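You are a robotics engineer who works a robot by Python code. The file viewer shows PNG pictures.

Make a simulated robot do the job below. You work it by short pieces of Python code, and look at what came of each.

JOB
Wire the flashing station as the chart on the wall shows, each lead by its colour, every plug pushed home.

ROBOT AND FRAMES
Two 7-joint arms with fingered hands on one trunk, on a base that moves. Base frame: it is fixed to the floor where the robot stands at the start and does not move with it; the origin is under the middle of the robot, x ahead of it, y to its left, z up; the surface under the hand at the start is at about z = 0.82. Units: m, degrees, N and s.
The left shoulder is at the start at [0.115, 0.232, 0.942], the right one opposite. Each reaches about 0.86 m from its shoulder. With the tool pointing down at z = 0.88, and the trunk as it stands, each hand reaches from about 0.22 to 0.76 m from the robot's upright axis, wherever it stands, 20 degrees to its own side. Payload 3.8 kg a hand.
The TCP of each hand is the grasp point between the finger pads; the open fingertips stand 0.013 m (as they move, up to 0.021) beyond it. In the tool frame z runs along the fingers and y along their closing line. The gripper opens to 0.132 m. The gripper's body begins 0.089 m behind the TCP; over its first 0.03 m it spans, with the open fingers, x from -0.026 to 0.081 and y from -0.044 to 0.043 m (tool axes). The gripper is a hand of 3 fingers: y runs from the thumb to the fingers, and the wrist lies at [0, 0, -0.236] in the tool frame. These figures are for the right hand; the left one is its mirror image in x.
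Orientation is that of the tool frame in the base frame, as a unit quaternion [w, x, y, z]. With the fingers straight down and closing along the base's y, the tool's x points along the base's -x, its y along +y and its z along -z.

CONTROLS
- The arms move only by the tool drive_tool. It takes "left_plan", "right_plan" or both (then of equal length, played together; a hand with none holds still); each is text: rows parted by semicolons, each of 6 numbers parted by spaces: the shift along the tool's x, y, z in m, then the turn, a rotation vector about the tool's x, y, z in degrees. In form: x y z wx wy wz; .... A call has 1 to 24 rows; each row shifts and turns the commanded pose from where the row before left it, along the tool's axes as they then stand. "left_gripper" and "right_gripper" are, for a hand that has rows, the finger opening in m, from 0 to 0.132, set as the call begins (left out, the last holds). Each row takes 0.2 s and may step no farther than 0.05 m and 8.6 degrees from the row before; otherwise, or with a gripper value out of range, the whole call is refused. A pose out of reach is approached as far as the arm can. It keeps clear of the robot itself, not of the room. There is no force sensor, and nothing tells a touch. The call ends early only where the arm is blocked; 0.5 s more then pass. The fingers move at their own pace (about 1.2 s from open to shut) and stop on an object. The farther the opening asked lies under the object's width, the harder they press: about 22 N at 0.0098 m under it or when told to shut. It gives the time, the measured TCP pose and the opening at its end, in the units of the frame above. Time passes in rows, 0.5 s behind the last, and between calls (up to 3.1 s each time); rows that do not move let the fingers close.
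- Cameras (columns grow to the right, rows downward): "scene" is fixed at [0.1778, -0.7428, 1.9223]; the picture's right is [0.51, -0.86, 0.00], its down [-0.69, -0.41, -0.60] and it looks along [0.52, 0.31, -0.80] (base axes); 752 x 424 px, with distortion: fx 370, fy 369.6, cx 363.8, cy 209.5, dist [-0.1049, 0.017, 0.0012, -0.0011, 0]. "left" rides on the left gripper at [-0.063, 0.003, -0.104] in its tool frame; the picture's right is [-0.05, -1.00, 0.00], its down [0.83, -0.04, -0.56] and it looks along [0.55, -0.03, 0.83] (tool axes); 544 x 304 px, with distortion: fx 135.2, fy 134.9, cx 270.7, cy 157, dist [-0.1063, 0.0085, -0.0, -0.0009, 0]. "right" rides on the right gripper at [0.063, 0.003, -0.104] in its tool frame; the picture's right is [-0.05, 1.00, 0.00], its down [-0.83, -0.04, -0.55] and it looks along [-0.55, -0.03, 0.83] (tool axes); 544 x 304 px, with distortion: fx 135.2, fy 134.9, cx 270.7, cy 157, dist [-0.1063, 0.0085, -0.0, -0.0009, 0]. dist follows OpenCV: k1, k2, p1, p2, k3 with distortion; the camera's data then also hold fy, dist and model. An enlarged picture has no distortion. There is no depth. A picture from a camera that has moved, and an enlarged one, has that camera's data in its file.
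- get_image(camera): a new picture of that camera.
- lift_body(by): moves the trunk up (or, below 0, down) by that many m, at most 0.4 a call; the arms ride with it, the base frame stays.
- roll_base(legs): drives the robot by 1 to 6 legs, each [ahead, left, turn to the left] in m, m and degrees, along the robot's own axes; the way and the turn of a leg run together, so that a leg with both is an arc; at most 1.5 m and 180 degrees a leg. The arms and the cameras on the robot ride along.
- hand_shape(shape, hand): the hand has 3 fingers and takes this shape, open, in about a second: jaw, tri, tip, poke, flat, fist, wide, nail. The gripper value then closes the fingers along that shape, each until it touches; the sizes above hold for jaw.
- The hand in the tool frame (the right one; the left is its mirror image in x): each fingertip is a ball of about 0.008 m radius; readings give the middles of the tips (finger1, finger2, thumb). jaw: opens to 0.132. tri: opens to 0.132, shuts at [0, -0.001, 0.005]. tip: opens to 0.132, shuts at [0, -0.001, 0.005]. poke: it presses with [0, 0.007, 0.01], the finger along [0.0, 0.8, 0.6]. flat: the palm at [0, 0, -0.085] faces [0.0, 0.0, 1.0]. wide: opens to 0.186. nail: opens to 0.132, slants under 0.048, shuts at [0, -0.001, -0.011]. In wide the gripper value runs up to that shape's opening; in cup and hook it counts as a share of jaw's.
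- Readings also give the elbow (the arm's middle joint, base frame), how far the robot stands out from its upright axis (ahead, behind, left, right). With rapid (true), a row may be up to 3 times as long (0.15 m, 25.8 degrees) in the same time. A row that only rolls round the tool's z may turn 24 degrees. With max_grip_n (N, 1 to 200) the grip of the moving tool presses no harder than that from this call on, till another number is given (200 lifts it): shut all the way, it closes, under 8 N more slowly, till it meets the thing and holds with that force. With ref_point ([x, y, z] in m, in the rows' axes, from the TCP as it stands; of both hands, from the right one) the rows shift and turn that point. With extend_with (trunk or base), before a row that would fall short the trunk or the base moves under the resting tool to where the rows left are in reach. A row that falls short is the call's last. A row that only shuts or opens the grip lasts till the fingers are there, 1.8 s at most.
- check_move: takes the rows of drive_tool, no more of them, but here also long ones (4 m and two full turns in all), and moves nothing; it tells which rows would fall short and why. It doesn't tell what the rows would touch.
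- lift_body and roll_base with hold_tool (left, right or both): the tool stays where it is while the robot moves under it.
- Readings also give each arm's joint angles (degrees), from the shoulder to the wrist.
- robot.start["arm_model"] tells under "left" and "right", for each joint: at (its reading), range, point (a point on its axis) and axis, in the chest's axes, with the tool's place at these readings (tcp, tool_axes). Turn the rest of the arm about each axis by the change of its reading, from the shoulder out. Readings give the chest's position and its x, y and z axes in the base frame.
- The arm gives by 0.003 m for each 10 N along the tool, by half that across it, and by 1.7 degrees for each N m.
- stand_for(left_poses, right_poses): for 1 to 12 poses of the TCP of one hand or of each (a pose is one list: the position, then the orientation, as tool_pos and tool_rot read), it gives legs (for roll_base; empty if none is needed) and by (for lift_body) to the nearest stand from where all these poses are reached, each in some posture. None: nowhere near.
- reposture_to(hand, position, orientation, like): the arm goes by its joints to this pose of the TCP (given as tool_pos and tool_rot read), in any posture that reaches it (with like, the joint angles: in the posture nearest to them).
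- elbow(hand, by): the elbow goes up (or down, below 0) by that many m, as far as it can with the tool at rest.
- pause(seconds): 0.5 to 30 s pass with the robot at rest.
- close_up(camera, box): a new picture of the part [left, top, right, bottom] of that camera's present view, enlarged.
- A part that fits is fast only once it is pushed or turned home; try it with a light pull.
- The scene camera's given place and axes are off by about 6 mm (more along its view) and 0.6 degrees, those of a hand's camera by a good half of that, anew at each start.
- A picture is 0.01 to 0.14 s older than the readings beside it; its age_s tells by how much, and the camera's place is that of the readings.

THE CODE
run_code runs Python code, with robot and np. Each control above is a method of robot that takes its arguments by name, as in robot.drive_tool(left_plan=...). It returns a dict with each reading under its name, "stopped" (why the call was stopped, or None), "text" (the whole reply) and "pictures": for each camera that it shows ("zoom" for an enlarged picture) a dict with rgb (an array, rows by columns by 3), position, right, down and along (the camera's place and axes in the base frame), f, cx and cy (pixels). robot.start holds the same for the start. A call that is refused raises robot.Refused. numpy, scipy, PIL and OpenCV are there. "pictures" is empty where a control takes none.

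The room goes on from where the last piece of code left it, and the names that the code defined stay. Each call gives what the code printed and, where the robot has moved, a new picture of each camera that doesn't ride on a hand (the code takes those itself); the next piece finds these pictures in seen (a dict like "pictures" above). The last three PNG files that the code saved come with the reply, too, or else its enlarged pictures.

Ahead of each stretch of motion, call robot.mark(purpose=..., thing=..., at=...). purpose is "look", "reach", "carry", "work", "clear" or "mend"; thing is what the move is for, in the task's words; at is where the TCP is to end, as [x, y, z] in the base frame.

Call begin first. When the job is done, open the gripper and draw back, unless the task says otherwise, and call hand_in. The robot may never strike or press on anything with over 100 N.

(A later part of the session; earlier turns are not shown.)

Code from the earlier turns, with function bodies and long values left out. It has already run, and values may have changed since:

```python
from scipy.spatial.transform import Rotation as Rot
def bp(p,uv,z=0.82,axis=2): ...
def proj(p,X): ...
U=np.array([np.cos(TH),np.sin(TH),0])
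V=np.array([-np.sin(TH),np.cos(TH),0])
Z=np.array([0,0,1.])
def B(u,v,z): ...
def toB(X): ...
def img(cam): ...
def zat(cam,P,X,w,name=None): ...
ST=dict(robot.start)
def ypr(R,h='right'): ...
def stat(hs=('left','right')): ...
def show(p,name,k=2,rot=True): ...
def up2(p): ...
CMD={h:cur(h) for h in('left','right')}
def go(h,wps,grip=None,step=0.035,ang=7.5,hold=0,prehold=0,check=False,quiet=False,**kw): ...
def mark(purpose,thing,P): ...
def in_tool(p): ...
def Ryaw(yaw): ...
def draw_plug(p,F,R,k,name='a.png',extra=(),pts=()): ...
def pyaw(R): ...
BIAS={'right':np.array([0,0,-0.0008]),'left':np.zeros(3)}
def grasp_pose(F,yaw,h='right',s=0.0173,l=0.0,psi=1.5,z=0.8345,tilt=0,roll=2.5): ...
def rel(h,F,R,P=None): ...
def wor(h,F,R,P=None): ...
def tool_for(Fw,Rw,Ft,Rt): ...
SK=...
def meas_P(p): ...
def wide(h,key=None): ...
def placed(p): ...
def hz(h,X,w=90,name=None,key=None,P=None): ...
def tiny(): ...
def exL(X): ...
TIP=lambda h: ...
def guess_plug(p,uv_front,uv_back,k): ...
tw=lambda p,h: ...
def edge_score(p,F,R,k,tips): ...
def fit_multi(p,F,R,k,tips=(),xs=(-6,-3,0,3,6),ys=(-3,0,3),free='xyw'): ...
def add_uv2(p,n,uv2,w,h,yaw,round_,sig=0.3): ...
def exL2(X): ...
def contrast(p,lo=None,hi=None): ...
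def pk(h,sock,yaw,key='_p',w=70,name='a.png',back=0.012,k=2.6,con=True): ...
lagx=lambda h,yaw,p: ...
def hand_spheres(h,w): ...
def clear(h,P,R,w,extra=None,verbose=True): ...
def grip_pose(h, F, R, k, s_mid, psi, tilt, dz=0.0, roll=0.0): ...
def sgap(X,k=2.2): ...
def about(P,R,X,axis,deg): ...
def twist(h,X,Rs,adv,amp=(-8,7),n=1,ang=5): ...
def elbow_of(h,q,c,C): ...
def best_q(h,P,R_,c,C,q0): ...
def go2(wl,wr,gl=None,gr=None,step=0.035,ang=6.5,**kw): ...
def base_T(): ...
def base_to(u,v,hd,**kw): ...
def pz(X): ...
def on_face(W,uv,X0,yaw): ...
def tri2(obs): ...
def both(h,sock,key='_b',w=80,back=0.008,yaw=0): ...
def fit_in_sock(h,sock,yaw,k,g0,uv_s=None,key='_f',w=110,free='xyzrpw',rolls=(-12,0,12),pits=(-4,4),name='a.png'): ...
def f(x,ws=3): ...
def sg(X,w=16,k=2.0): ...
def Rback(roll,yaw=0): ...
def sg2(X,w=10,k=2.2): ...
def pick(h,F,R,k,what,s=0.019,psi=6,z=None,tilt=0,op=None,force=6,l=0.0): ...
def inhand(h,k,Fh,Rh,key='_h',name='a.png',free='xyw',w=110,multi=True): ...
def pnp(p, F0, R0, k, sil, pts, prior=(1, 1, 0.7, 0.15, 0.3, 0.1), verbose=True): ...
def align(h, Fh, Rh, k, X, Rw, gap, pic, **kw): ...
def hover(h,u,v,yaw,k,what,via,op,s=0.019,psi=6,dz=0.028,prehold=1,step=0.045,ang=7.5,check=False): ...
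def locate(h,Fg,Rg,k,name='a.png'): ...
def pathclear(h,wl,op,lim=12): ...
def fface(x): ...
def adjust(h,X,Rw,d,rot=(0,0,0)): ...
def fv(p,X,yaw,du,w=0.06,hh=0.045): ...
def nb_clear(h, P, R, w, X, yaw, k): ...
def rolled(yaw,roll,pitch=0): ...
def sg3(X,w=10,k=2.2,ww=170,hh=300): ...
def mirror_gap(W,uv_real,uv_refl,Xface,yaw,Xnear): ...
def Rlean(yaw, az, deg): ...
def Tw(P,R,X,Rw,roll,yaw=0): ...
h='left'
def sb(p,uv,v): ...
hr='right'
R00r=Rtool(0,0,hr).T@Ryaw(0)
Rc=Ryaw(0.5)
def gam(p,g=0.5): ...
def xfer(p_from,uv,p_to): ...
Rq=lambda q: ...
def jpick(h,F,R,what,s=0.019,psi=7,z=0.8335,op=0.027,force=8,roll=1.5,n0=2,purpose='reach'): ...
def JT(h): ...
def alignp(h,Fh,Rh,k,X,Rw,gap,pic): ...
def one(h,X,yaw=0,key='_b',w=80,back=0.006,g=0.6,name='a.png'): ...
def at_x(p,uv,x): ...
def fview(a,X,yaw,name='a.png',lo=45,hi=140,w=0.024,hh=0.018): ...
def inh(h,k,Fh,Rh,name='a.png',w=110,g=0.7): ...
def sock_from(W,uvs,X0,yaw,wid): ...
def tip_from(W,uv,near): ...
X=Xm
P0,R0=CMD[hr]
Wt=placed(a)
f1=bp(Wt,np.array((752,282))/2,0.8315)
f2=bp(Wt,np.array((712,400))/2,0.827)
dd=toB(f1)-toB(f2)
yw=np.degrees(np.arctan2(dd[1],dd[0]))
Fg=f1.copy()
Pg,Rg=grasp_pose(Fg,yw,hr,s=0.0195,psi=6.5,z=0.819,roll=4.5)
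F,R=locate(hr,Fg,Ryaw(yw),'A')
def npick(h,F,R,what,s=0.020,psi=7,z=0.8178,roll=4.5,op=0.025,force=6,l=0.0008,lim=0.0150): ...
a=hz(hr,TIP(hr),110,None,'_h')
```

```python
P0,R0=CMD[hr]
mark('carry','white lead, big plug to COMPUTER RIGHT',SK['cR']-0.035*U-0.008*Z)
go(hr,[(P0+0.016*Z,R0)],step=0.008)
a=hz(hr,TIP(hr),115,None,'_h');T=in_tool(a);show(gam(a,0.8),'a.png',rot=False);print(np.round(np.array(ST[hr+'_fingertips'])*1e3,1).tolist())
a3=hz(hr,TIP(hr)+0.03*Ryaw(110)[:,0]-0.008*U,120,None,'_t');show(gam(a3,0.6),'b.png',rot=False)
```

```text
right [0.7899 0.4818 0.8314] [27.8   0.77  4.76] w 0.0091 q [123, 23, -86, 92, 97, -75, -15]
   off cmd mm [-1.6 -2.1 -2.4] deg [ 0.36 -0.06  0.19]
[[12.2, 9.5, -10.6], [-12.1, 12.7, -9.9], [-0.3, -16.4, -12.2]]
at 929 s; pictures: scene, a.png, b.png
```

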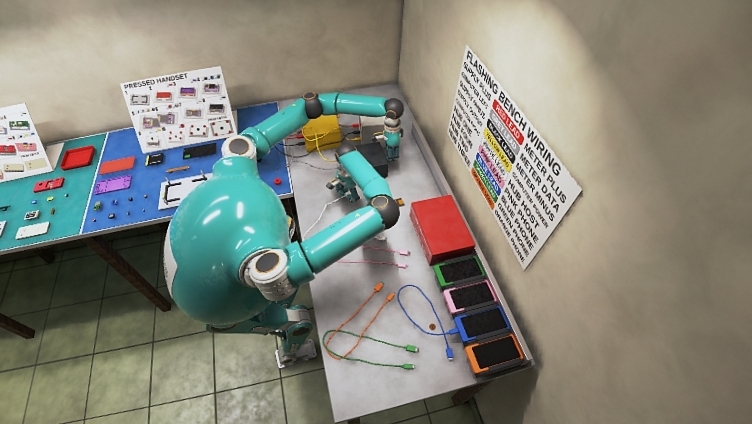

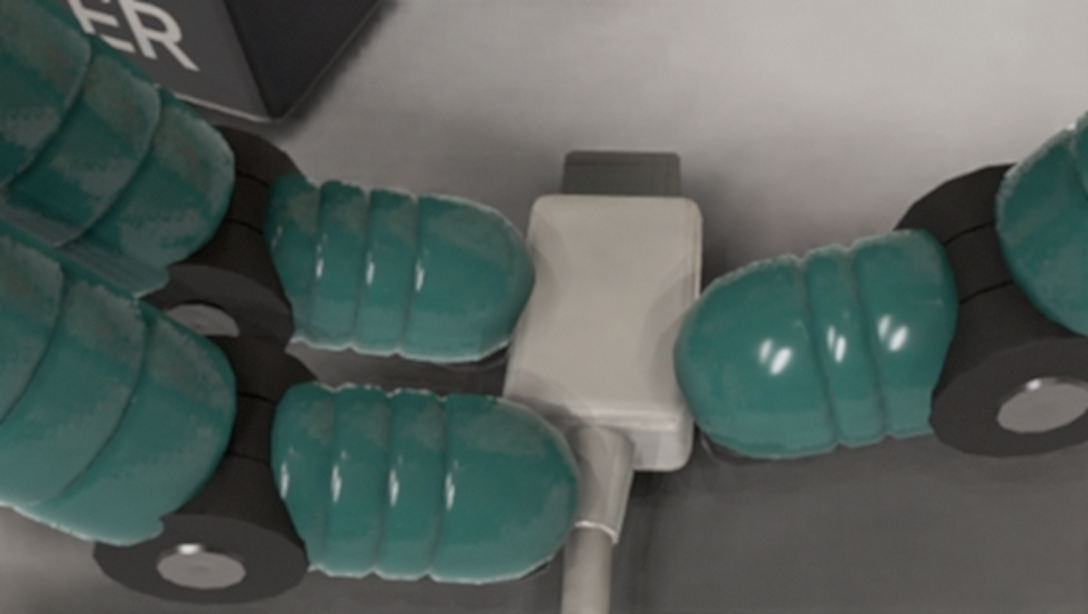

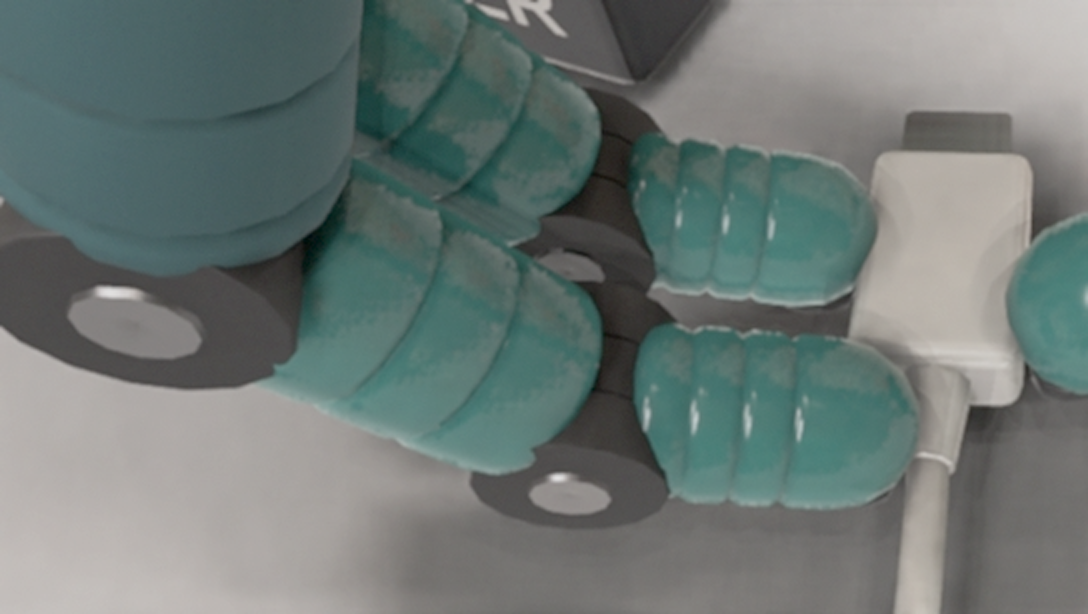

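```python
sil=np.array([(560,195),(670,197),(531,220),(506,385),(702,235),(692,440),(660,471)])/2
pts=[((9,5.6,1.8),(567/2,151/2)),((9,-5.6,1.8),(680/2,152.5/2)),((-35.2,0,0),(590/2,540/2))]
Fh0=np.array([-0.019,-0.004,-0.009]);Rh0=R00r@Rot.from_euler('xyz',[-4.5,0,-7],degrees=True).as_matrix()
F1,R1=pnp(T,Fh0,Rh0,'A',sil,pts,prior=(1,1,0.7,0.05,0.1,0.05))
print((F1*1e3).round(1),Rot.from_matrix(R00r.T@R1).as_euler('xyz',degrees=True).round(1))
draw_plug(up2(gam(T,0.8)),F1,R1,'A','a.png')
Tt=in_tool(a3)
for x_ in(0.020,0.0215):
    c_=at_x(Tt,(570,495),x_);print(x_,'cap',c_.round(1),[round(np.linalg.norm(at_x(Tt,uv,x_)-c_),1) for uv in[(472,485),(669,490),(575,528),(500,513),(640,517)]])
c_=at_x(Tt,(570,267),-0.004);print('front cap',c_.round(1))
```

```text
pnp [-1.3  0.4  0.4  1.4  3.8 -0.4] rms 1.07
[-17.8  -3.4  -9.4] [-3.1  3.7 -7.6]
0.02 cap [ 20.   31.  -15.6] [np.float64(7.6), np.float64(8.1), np.float64(6.7), np.float64(7.2), np.float64(6.8)]
0.0215 cap [ 21.5  30.  -18.7] [np.float64(7.3), np.float64(7.8), np.float64(6.5), np.float64(6.9), np.float64(6.6)]
front cap [ -4.   34.  -14.8]
at 929 s; pictures: a.png
```

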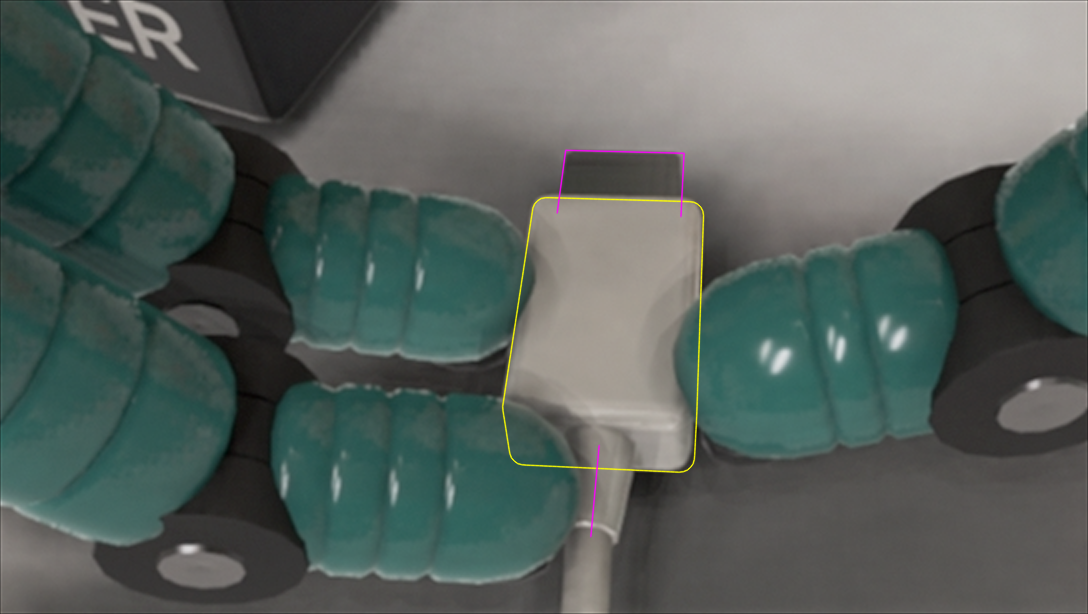

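```python
Fh=F1;Rh=R00r@Rot.from_euler('xyz',[-3.8,1.2,-7.6],degrees=True).as_matrix()
tipH=F1+R1@np.array([.009,0,.0018])
Fh=tipH-Rh@np.array([.009,0,.0018])
Pt,Rt=tool_for(X-(0.009+0.006)*Rc[:,0],Rc,Fh,Rh);print(toB(Pt),ypr(Rt,hr))
wr=[(B(0.782,0.51,0.852),Rot.from_rotvec(Z*np.radians(12)).as_matrix()@Rt),(B(0.780,0.555,0.862),Rt),(Pt-BIAS[hr]+0.004*Z+0.001*V,Rt)]
go(hr,wr,step=0.02)
a=hz(hr,TIP(hr)+0.003*U,115,None,'_h');W=placed(a);T=in_tool(a)
show(gam(a,0.6),'a.png',rot=False)
print(np.round(np.array(ST[hr+'_fingertips'])*1e3,1).tolist(),toB(meas_P(a)-a['cmd'][0]))
for pt in[(9,5.6,1.8),(9,-5.6,1.8),(-35.2,0,0)]:print(proj(T,F1+R1@np.array(pt)*1e-3)*2)
```

```text
[0.78967814 0.56615568 0.85059102] [8.11350198 1.69592221 3.60789499]
right [0.7865 0.5661 0.8553] [8.58 1.74 3.84] w 0.009 q [129, 8, -84, 70, 100, -78, 0]
   off cmd mm [-3.2 -1.1 -0.1] deg [ 0.24 -0.01  0.46]
[[11.5, 8.8, -10.5], [-12.1, 12.7, -9.9], [-0.3, -16.4, -12.2]] [-0.0019736  -0.00175713 -0.00128755]
[549.94342197 186.14656704]
[660.40173844 188.88570438]
[570.91119789 576.15085197]
at 934 s; pictures: scene, a.png
```

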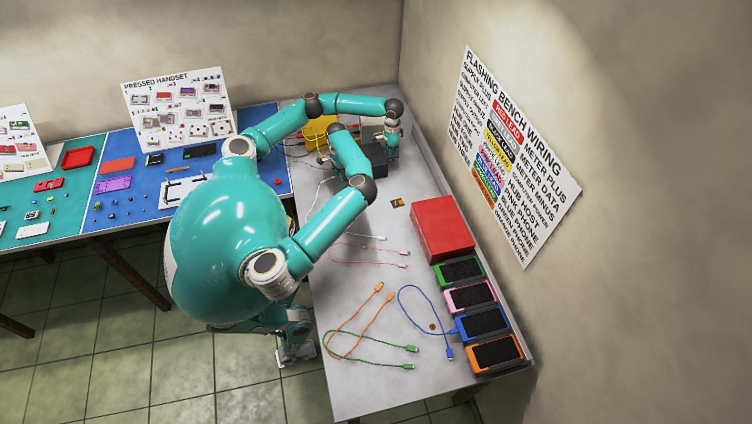

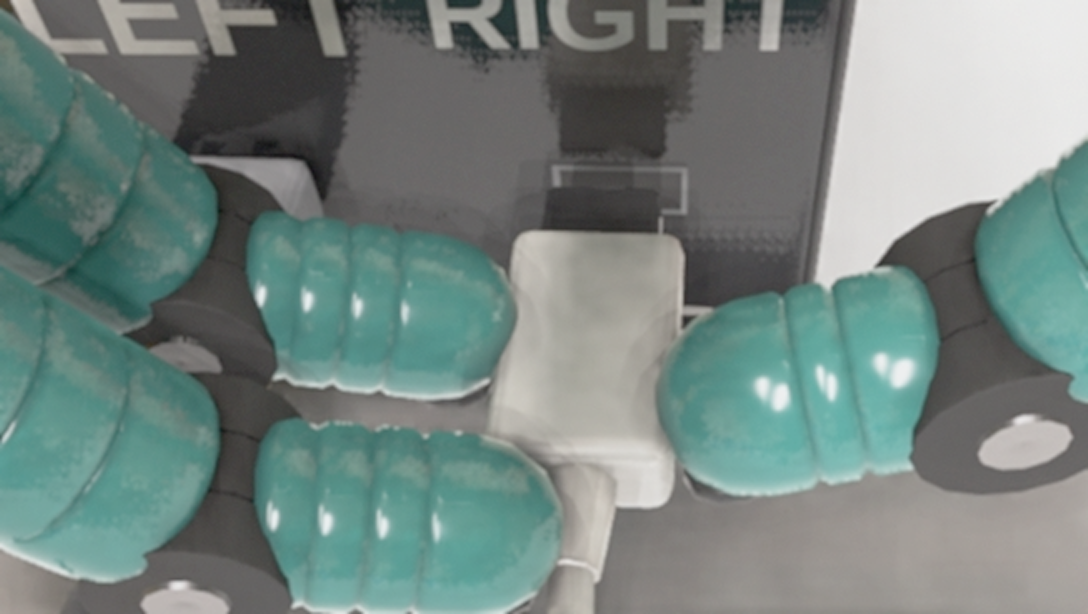

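```python
uvs=[(553,165),(687.5,168),(686.5,214.5),(555,211.5)]
Xs=sock_from(W,uvs,X,0.5,14.39);print(toB(Xs).round(4))
X0=np.mean([on_face(W,np.array(uv)/2,B(0.8235,0.565,0.86),0.5) for uv in uvs],0);print(toB(X0).round(4))
Fw,Rw_=wor(hr,F1,R1,a['cmd']);tip=tip_from(W,(604,187.5),Fw+Rw_@np.array([.009,0,.0018]));print(toB(tip).round(4))
X=(Xs+X0)/2;SK['cR']=X
d_=Rc.T@(X+0.0016*Z-0.0018*Rc[:,0]-tip)*1e3;print(d_.round(1))
mark('work','white lead, big plug into COMPUTER RIGHT',X-0.018*U-0.009*Z)
go(hr,[adjust(hr,tip,Rc,d_)],step=0.006)
a=hz(hr,X-0.002*U,40,None,'_z');fview(a,X,0.5,'b.png',lo=50,hi=160)
b=one(hr,X,0.5,w=80,g=0.55)
```

```text
[0.8227 0.5649 0.8595]
[0.8235 0.565  0.8586]
[0.8166 0.5659 0.8657]
[ 4.6 -1.  -5.1]
right [0.7917 0.5658 0.8523] [8.43 1.74 3.85] w 0.0086 q [128, 8, -84, 70, 99, -78, -1]
   off cmd mm [-2.6 -0.3  2. ] deg [ 0.24 -0.01  0.32]
lag 2.9 [-3.1  0.5  1.8] [[11.5, 8.8, -10.5], [-12.1, 11.6, -11.0], [-0.3, -16.4, -12.2]]
at 939 s; pictures: scene, b.png, a.png
```

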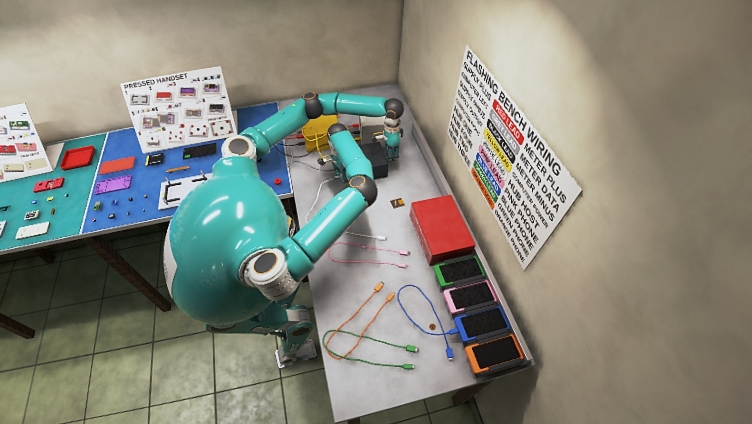

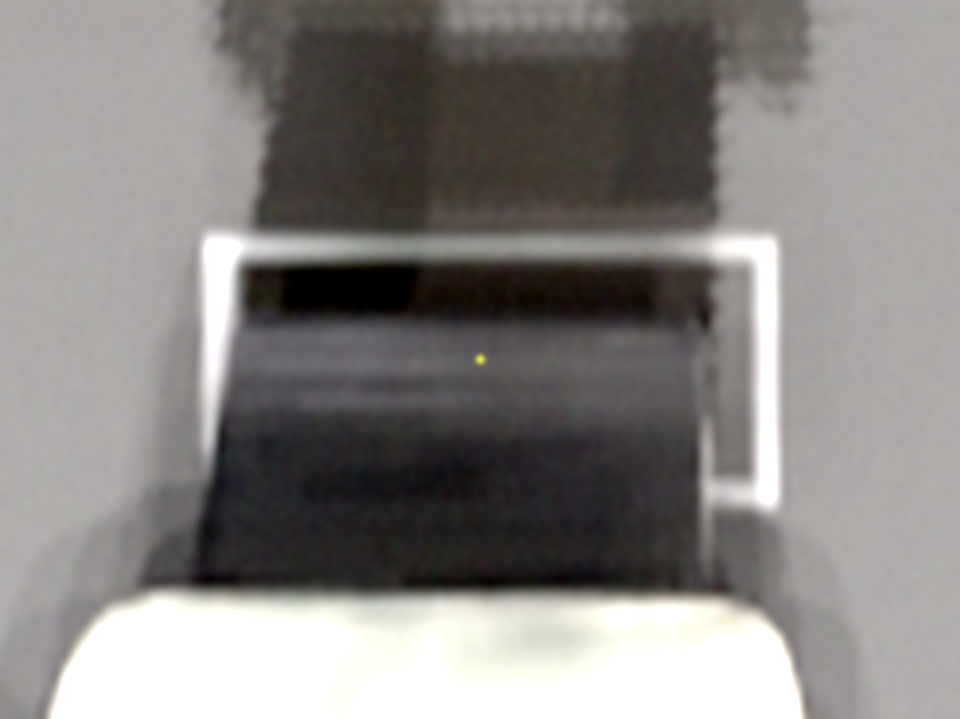

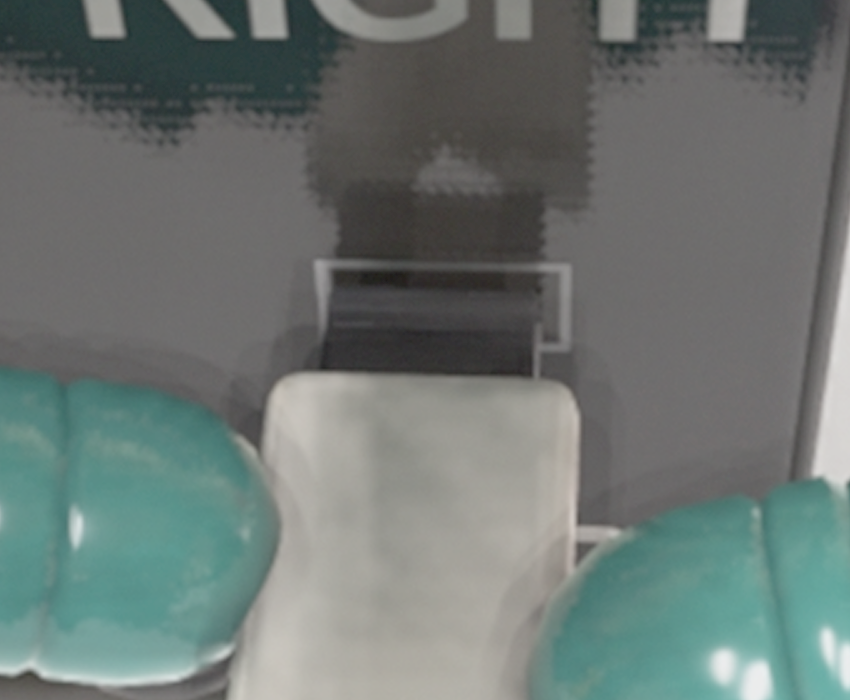

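```python
Kn=X-0.019*Rc[:,0]
go(hr,[adjust(hr,Kn,Rc,(-0.3,-0.7,1.0),rot=(0,1.2,0))],step=0.006)
a=hz(hr,X-0.002*U,40,None,'_z');fview(a,X,0.5,'b.png',lo=45,hi=150);print(toB(meas_P(a)-a['cmd'][0]),np.round(np.array(ST[hr+'_fingertips'])*1e3,1).tolist())
```

```text
right [0.7919 0.5655 0.8526] [8.55 0.8  4.13] w 0.0086 q [128, 8, -84, 69, 100, -78, -2]
   off cmd mm [-2.   0.1  1.1] deg [ 0.4  -0.24  0.49]
[-0.00234247 -0.00027644  0.00066165] [[11.5, 8.8, -10.5], [-12.1, 13.4, -10.3], [-0.3, -16.4, -12.2]]
at 943 s; pictures: scene, b.png
```

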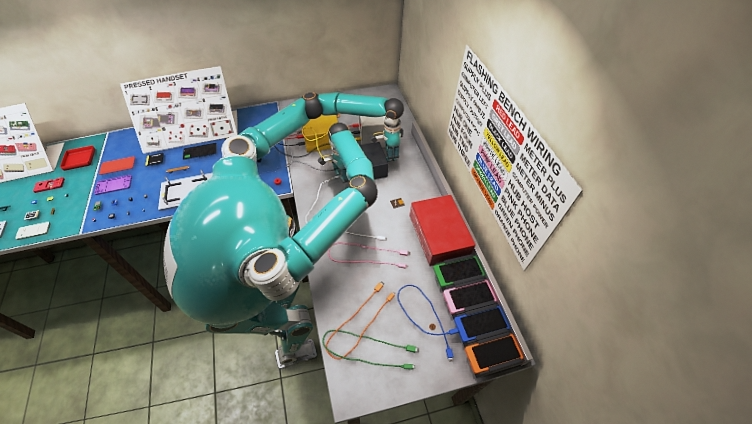

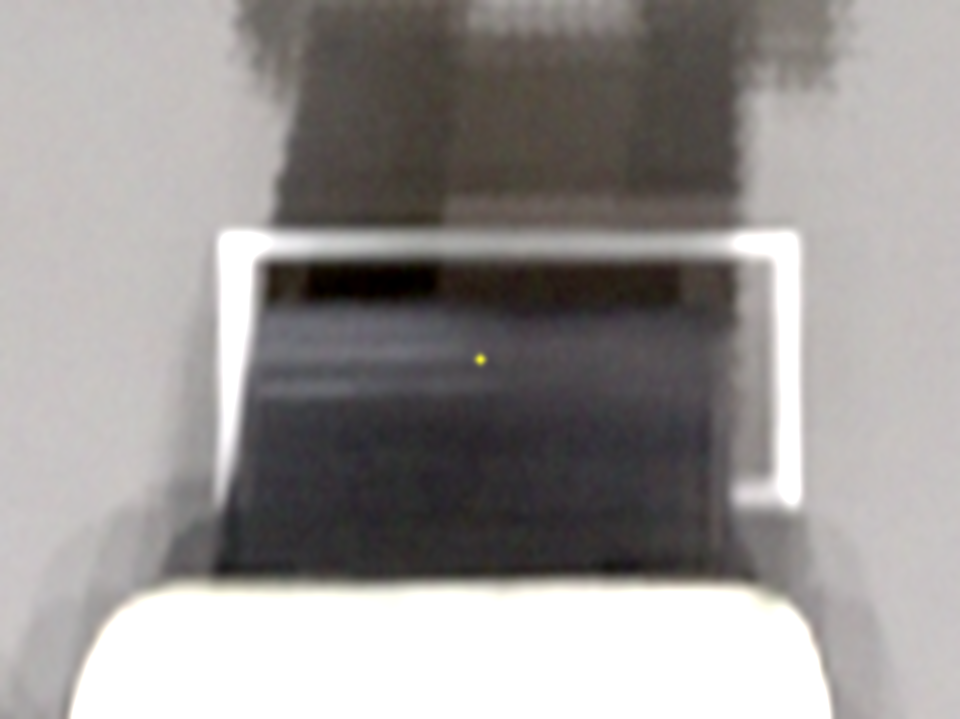

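```python
go(hr,[adjust(hr,Kn,Rc,(0,-0.7,-0.7),rot=(0,1.0,0))],step=0.006)
a=hz(hr,X-0.002*U,40,None,'_z');fview(a,X,0.5,'b.png',lo=45,hi=150);print(toB(meas_P(a)-a['cmd'][0]),np.round(np.array(ST[hr+'_fingertips'])*1e3,1).tolist())
```

```text
right [0.791  0.5637 0.8519] [ 8.51 -0.3   4.13] w 0.008 q [127, 8, -84, 69, 100, -79, -3]
   off cmd mm [-2.7 -1.1  0.9] deg [ 0.26 -0.16  0.53]
[-2.16518670e-03  5.59739515e-05 -2.16329590e-04] [[11.5, 8.8, -10.5], [-12.1, 13.4, -10.3], [-0.3, -16.4, -12.2]]
at 947 s; pictures: scene, b.png
```

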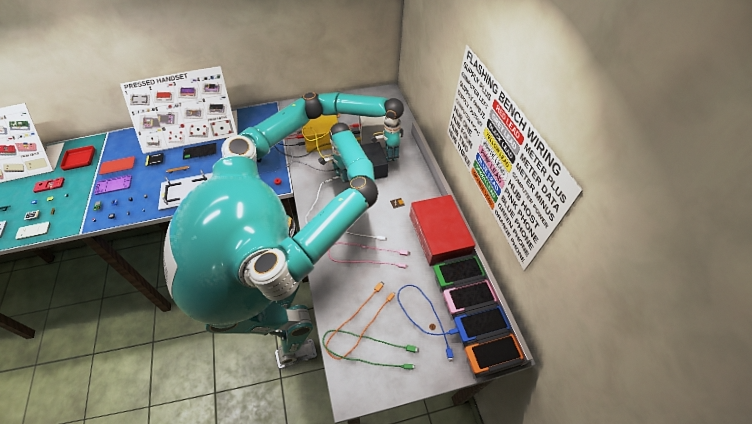

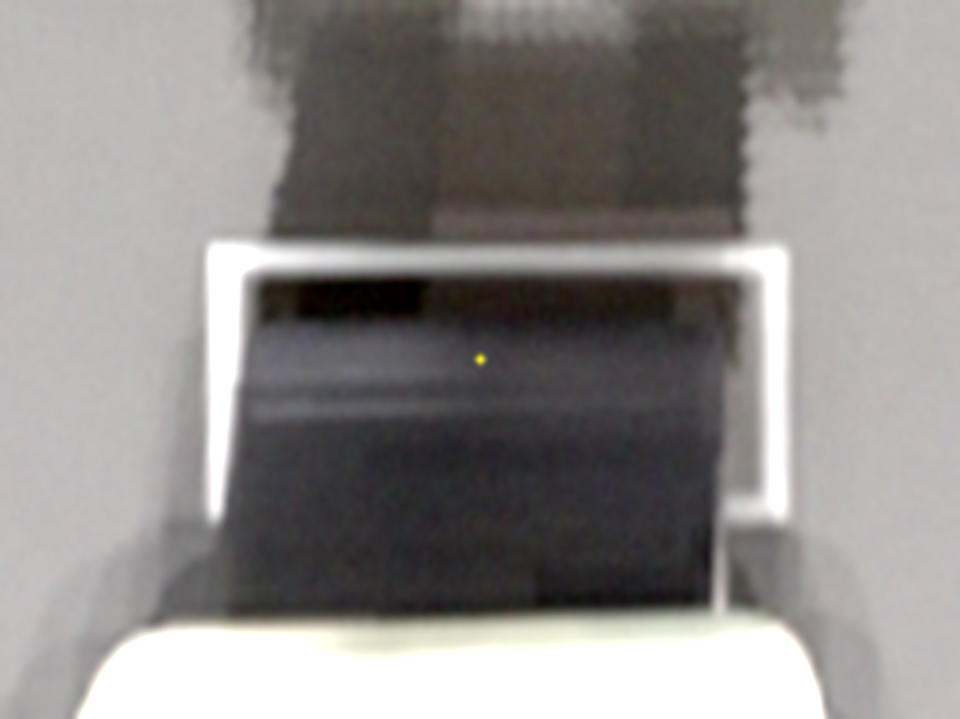

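```python
go(hr,[adjust(hr,X,Rc,(3.0,0,0.2))],step=0.001)
a=hz(hr,X-0.002*U,40,None,'_z');fview(a,X,0.5,'b.png',lo=45,hi=150);print(toB(meas_P(a)-a['cmd'][0]),np.round(np.array(ST[hr+'_fingertips'])*1e3,1).tolist())
b=one(hr,X,0.5,w=110,g=0.55,back=0.012)
```

```text
right [0.7939 0.5633 0.8518] [ 8.51 -0.26  4.02] w 0.0079 q [127, 8, -84, 68, 101, -79, -3]
   off cmd mm [-2.8 -1.5  0.6] deg [ 0.16 -0.21  0.53]
[-0.00370058 -0.00108695  0.00099196] [[11.5, 8.8, -10.5], [-12.1, 13.4, -10.3], [-0.3, -16.4, -12.2]]
lag 3.3 [-3.7 -1.1  1. ] [[11.5, 8.8, -10.5], [-12.1, 13.4, -10.3], [-0.3, -16.4, -12.2]]
at 954 s; pictures: scene, b.png, a.png
```

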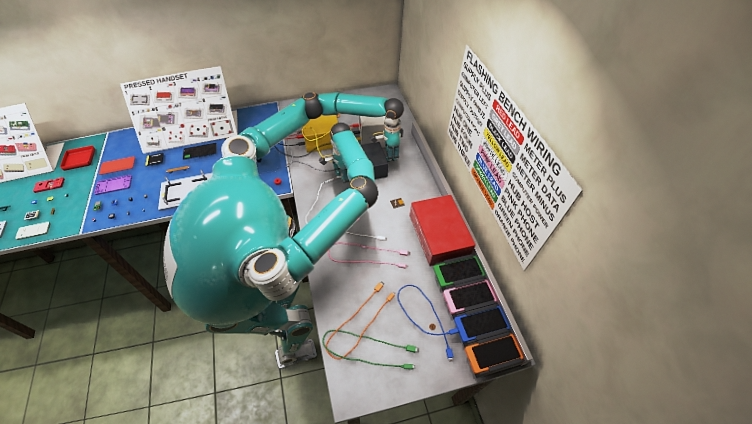

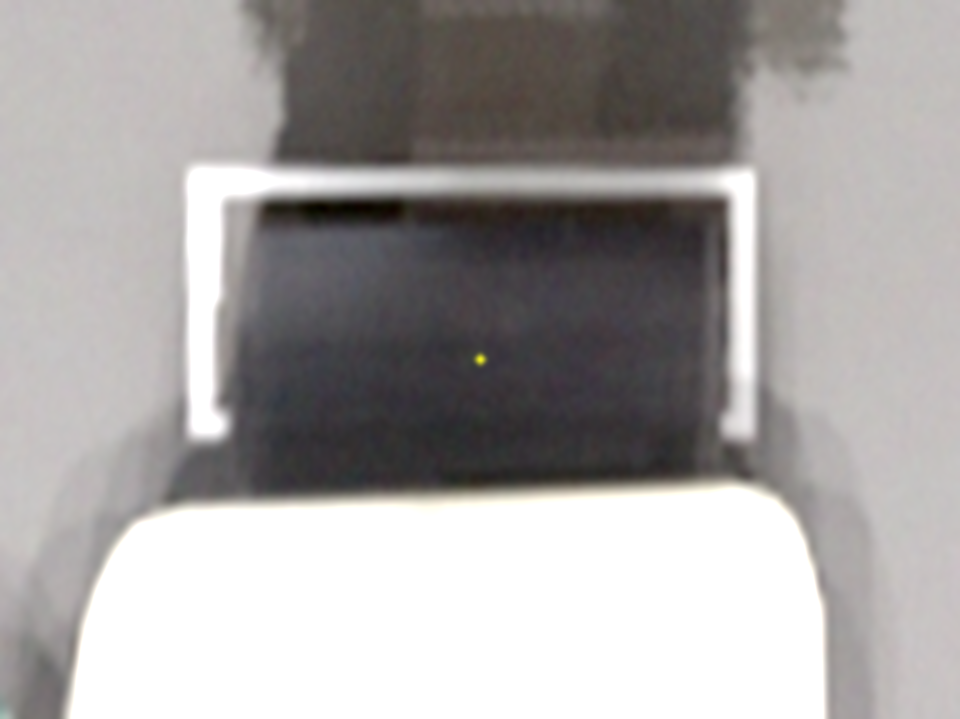

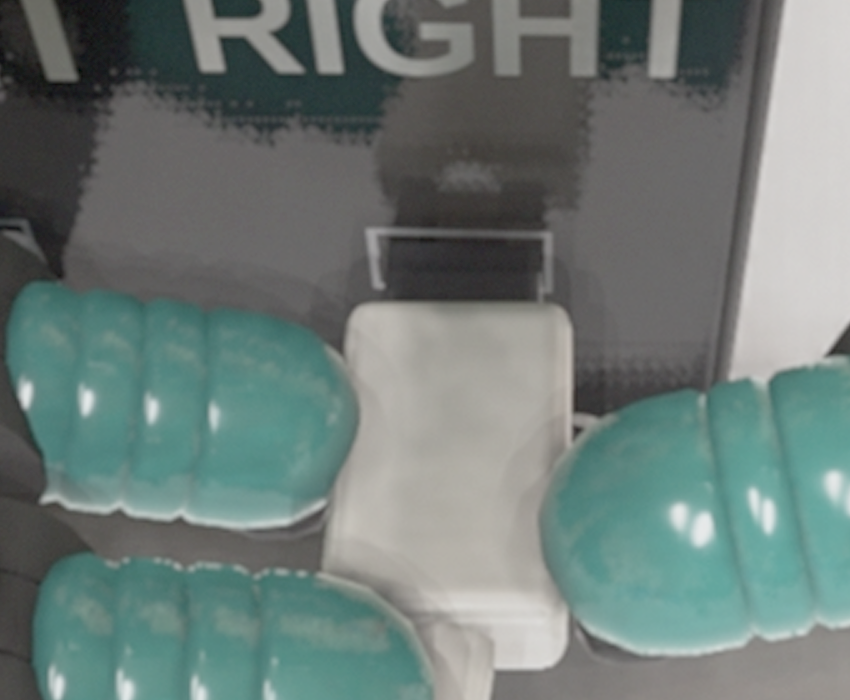

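```python
a=hz(hr,X+0.03*V+0.005*Z,130,None,'_t');show(gam(a,0.6),'a.png',rot=False)
zz=zat('scene',img('scene'),B(0.79,0.59,0.865),30,'b.png')
```

```text
at 958 s; pictures: a.png, b.png
```

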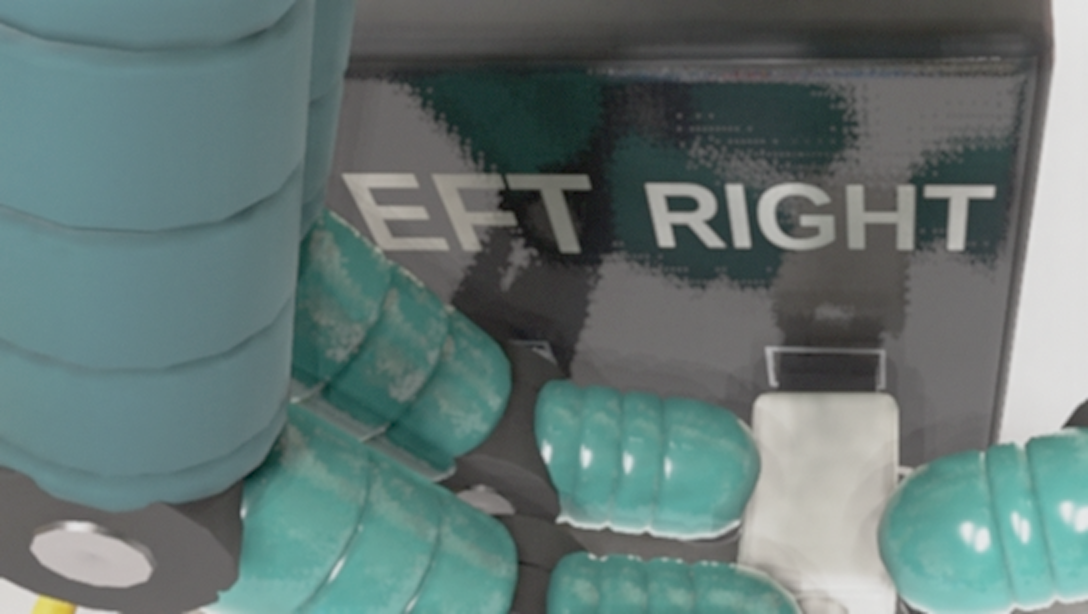

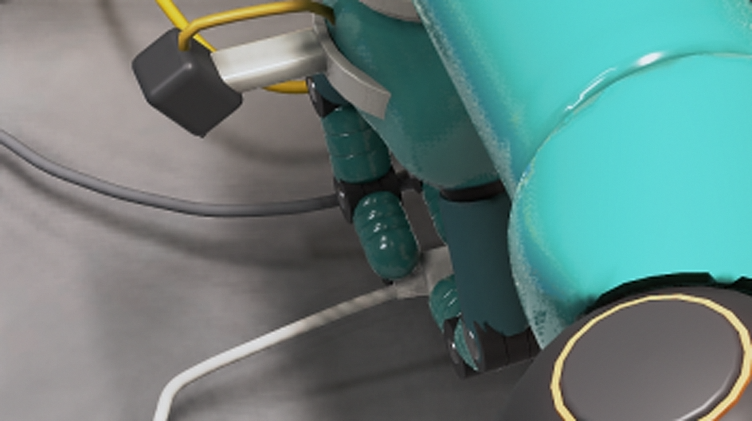

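```python
go(hr,[adjust(hr,X,Rc,(2.5,0,0.5),rot=(1.5,0,-1.0))],step=0.001)
a=hz(hr,X-0.002*U,40,None,'_z');fview(a,X,0.5,'b.png',lo=45,hi=150);print(toB(meas_P(a)-a['cmd'][0]),np.round(np.array(ST[hr+'_fingertips'])*1e3,1).tolist())
b=one(hr,X,0.5,w=110,g=0.55,back=0.012)
```

```text
right [0.7935 0.5648 0.851 ] [ 7.53 -0.23  5.25] w 0.0083 q [127, 9, -84, 70, 100, -78, -2]
   off cmd mm [-5.7 -0.7 -0.7] deg [-0.12 -0.09  0.54]
[-4.43005548e-03 -1.83646546e-03  9.96105594e-05] [[11.5, 8.8, -10.5], [-12.1, 13.4, -10.3], [-0.3, -16.4, -12.2]]
lag 5.1 [-4.4 -1.8  0.1] [[11.5, 8.8, -10.5], [-12.1, 13.4, -10.3], [-0.3, -16.4, -12.2]]
at 964 s; pictures: scene, b.png, a.png
```

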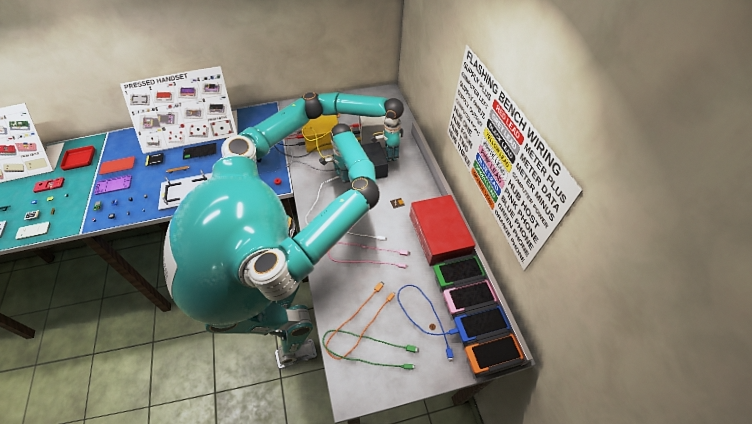

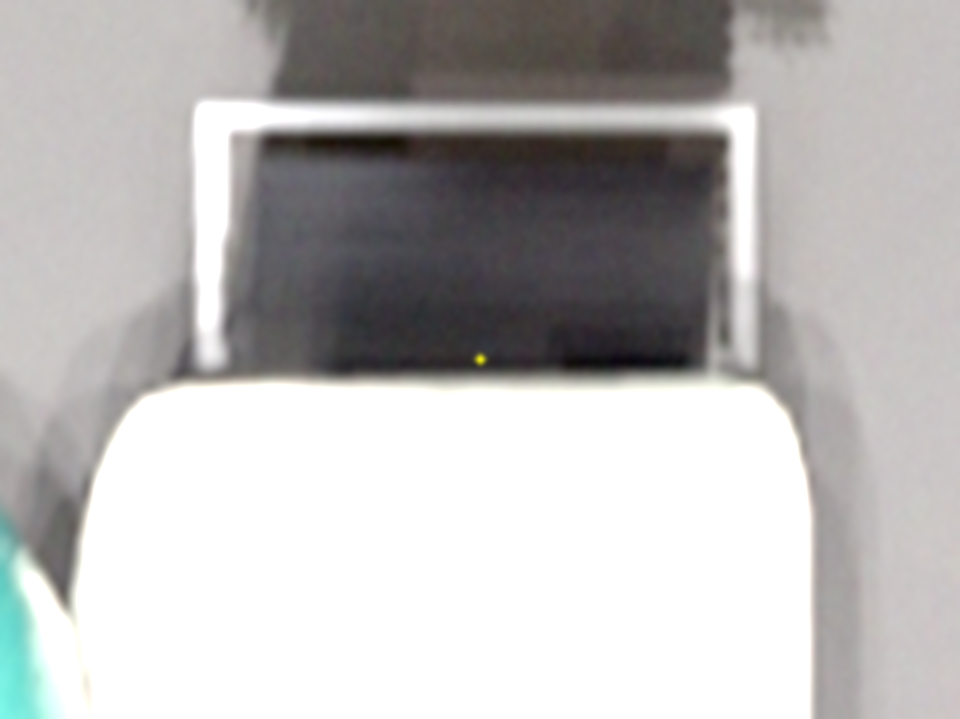

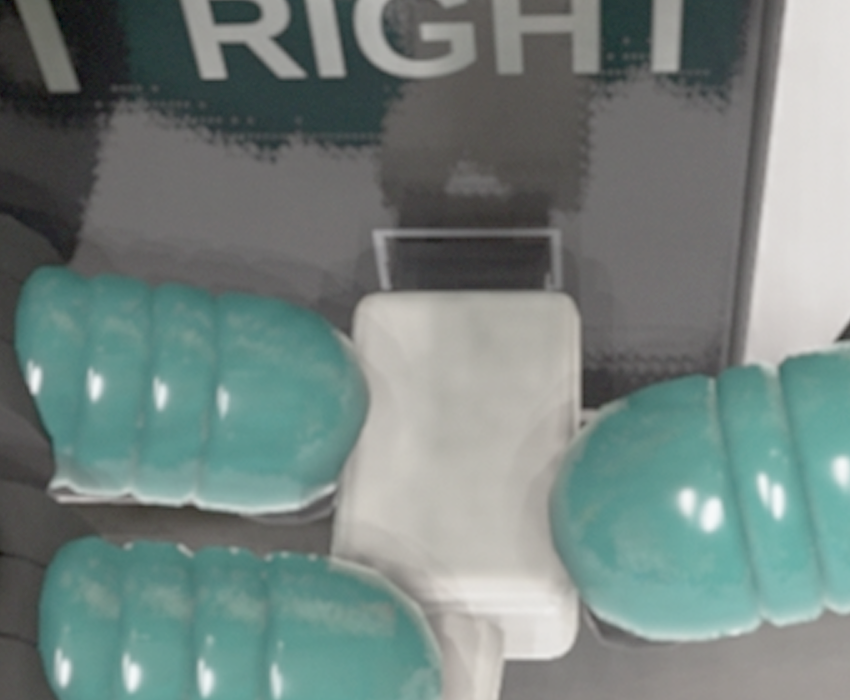

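```python
go(hr,[],grip=0.0,hold=1,max_grip_n=18,quiet=True)
go(hr,[adjust(hr,X,Rc,(4.0,0,0.0))],step=0.0014)
a=hz(hr,X-0.002*U,40,None,'_z');fview(a,X,0.5,'b.png',lo=45,hi=150)
b=one(hr,X,0.5,w=110,g=0.55,back=0.012);stat([h])
```

```text
right [0.7947 0.5649 0.8513] [ 7.53 -0.35  5.58] w 0.0074 q [127, 9, -83, 70, 100, -77, -2]
   off cmd mm [-8.5 -0.7 -0.4] deg [0.19 0.06 0.54]
lag 8.6 [-8.6 -1.1 -1.2] [[11.5, 8.8, -10.5], [-12.4, 12.8, -11.6], [0.1, -15.3, -11.7]]
left [0.9924 0.5872 0.8853] [ 0.22  0.   -0.  ] w 0.0 q [107, 54, -65, 71, 89, -96, -58]
at 971 s; pictures: scene, b.png, a.png
```

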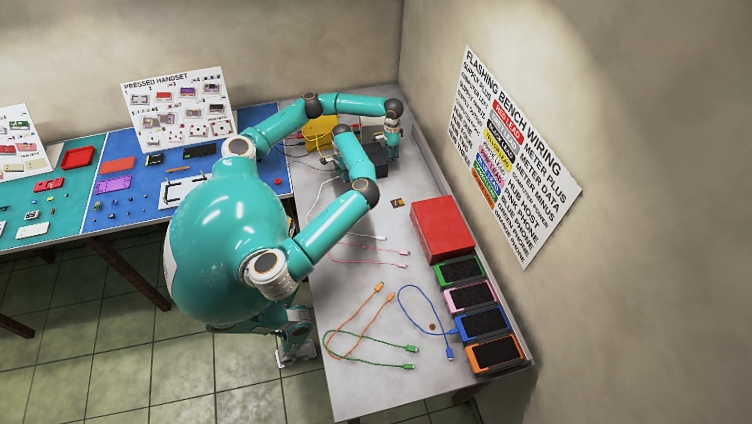

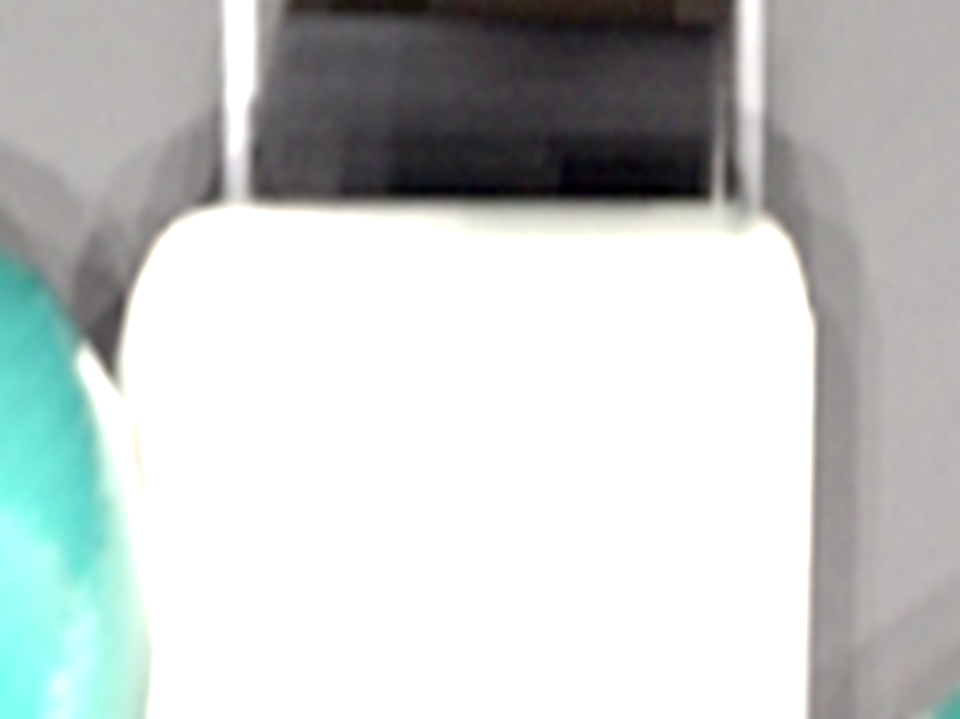

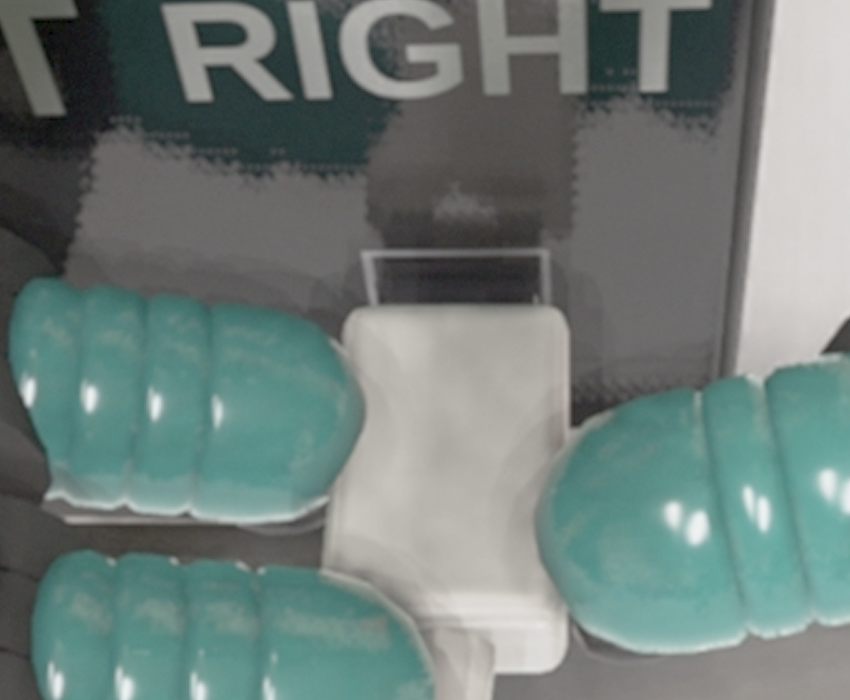

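```python
P0,R0=CMD[hr]
wps=[]
for adv,ro,ya,pi in[(0.3,-1.5,2.0,0),(0.6,-1.5,0,-2.0),(0.9,0,-2.0,0),(1.2,-0.7,0,1.5),(1.5,-0.7,0.5,0)]:
    wps.append(adjust(hr,X+0.002*U,Rc,(adv,0,0),rot=(ro,pi,ya)))
go(hr,wps,ang=5)
b=one(hr,X,0.5,w=110,g=0.55,back=0.012);stat([h])
```

```text
right [0.796  0.5649 0.8526] [ 7.87 -0.76  5.07] w 0.0074 q [127, 9, -84, 68, 102, -78, -3]
   off cmd mm [-8.7 -0.3  0.9] deg [0.33 0.41 0.42]
lag 8.4 [-8.2 -0.3  0.1] [[11.5, 8.8, -10.5], [-12.4, 12.8, -11.6], [-0.2, -15.6, -11.7]]
left [0.9914 0.5876 0.8858] [ 0.22  0.   -0.  ] w 0.0 q [107, 54, -65, 71, 89, -96, -58]
at 976 s; pictures: scene, a.png
```

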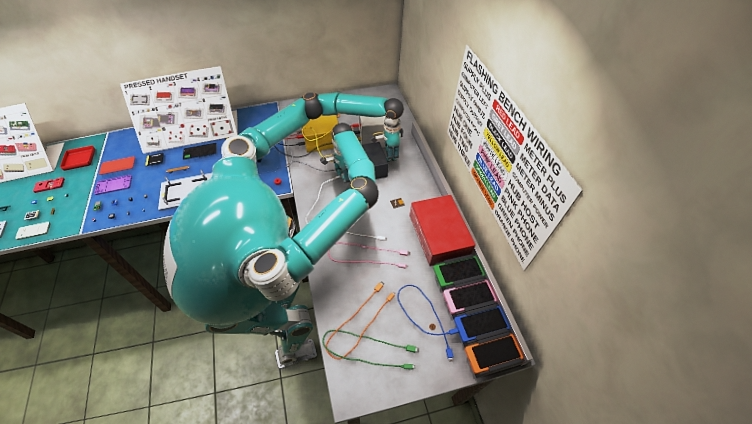

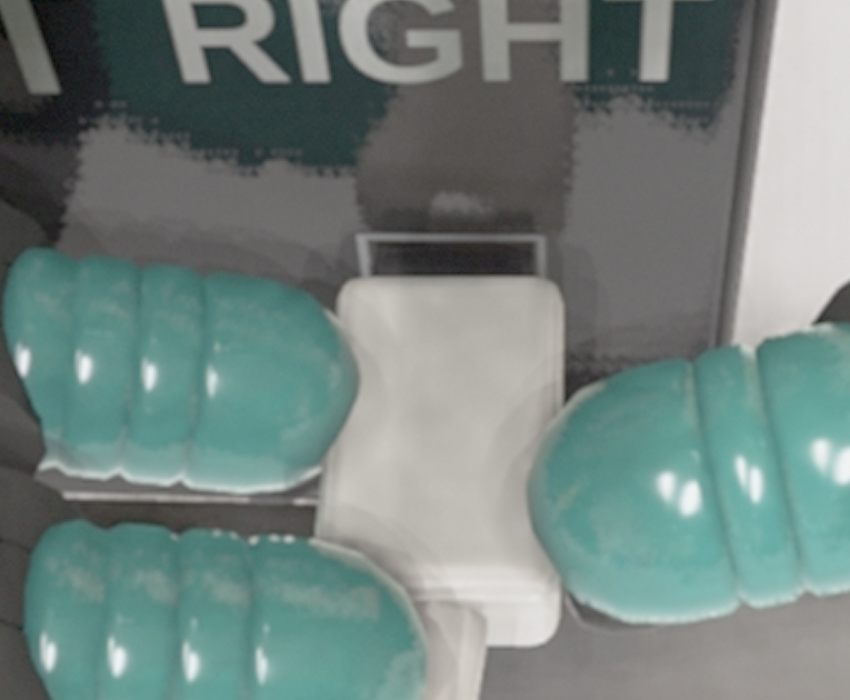

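```python
wps=[]
for adv,ro,ya,pi in[(0.6,-1,2.0,0),(1.2,-0.5,0,-1.5),(1.8,0.5,-2.0,0),(2.4,0,0,1.5),(3.0,-1,1.5,0),(3.6,0,0,0)]:
    wps.append(adjust(hr,X+0.002*U,Rc,(adv,0,0),rot=(ro,pi,ya)))
go(hr,wps,ang=5,max_grip_n=22)
b=one(hr,X,0.5,w=110,g=0.55,back=0.012);stat([h])
```

```text
right [0.801  0.5636 0.8525] [ 8.25 -0.45  4.93] w 0.0064 q [127, 8, -84, 68, 101, -78, -4]
   off cmd mm [-7.3 -1.7  0.8] deg [0.23 0.09 0.78]
lag 7.4 [-7.4 -0.   0.8] [[11.5, 8.8, -10.5], [-11.6, 12.2, -9.9], [-0.2, -15.6, -11.7]]
left [0.9915 0.5875 0.8857] [ 0.22  0.   -0.  ] w 0.0 q [107, 54, -65, 71, 89, -96, -58]
at 981 s; pictures: scene, a.png
```

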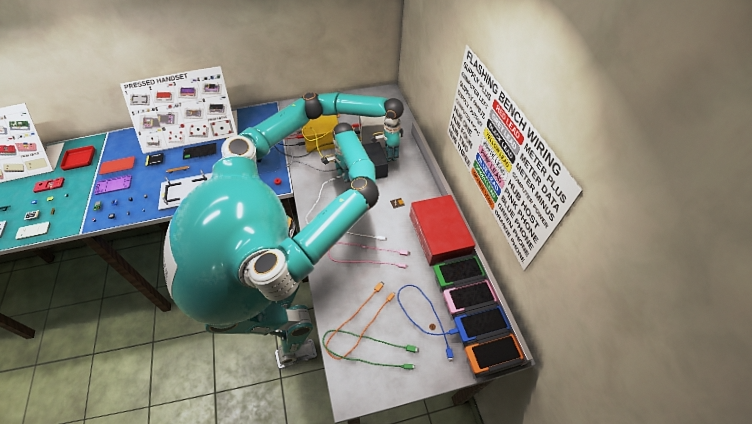

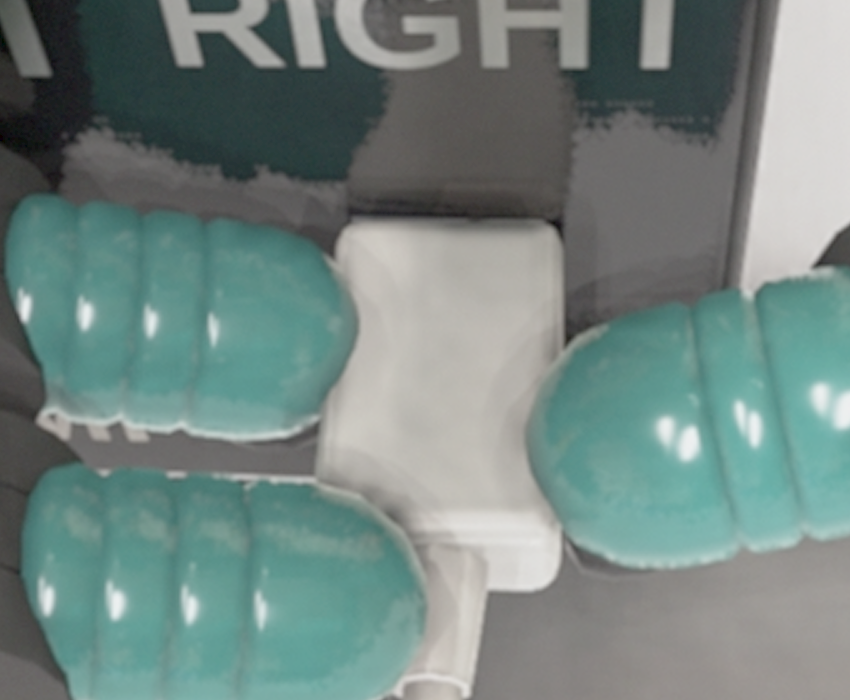

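```python
go(hr,[adjust(hr,X,Rc,(-9.8,0,0.3))],step=0.004)
b=one(hr,X,0.5,w=110,g=0.55,back=0.012)
```

```text
right [0.8006 0.5636 0.8527] [ 7.54 -0.16  5.04] w 0.0063 q [127, 9, -84, 68, 100, -78, -3]
   off cmd mm [ 2.1 -1.6  0.7] deg [ 0.37 -0.19  0.04]
lag -1.6 [ 1.2 -0.7  1.9] [[12.2, 7.5, -11.0], [-11.6, 12.2, -9.9], [-0.2, -15.6, -11.7]]
at 985 s; pictures: scene, a.png
```

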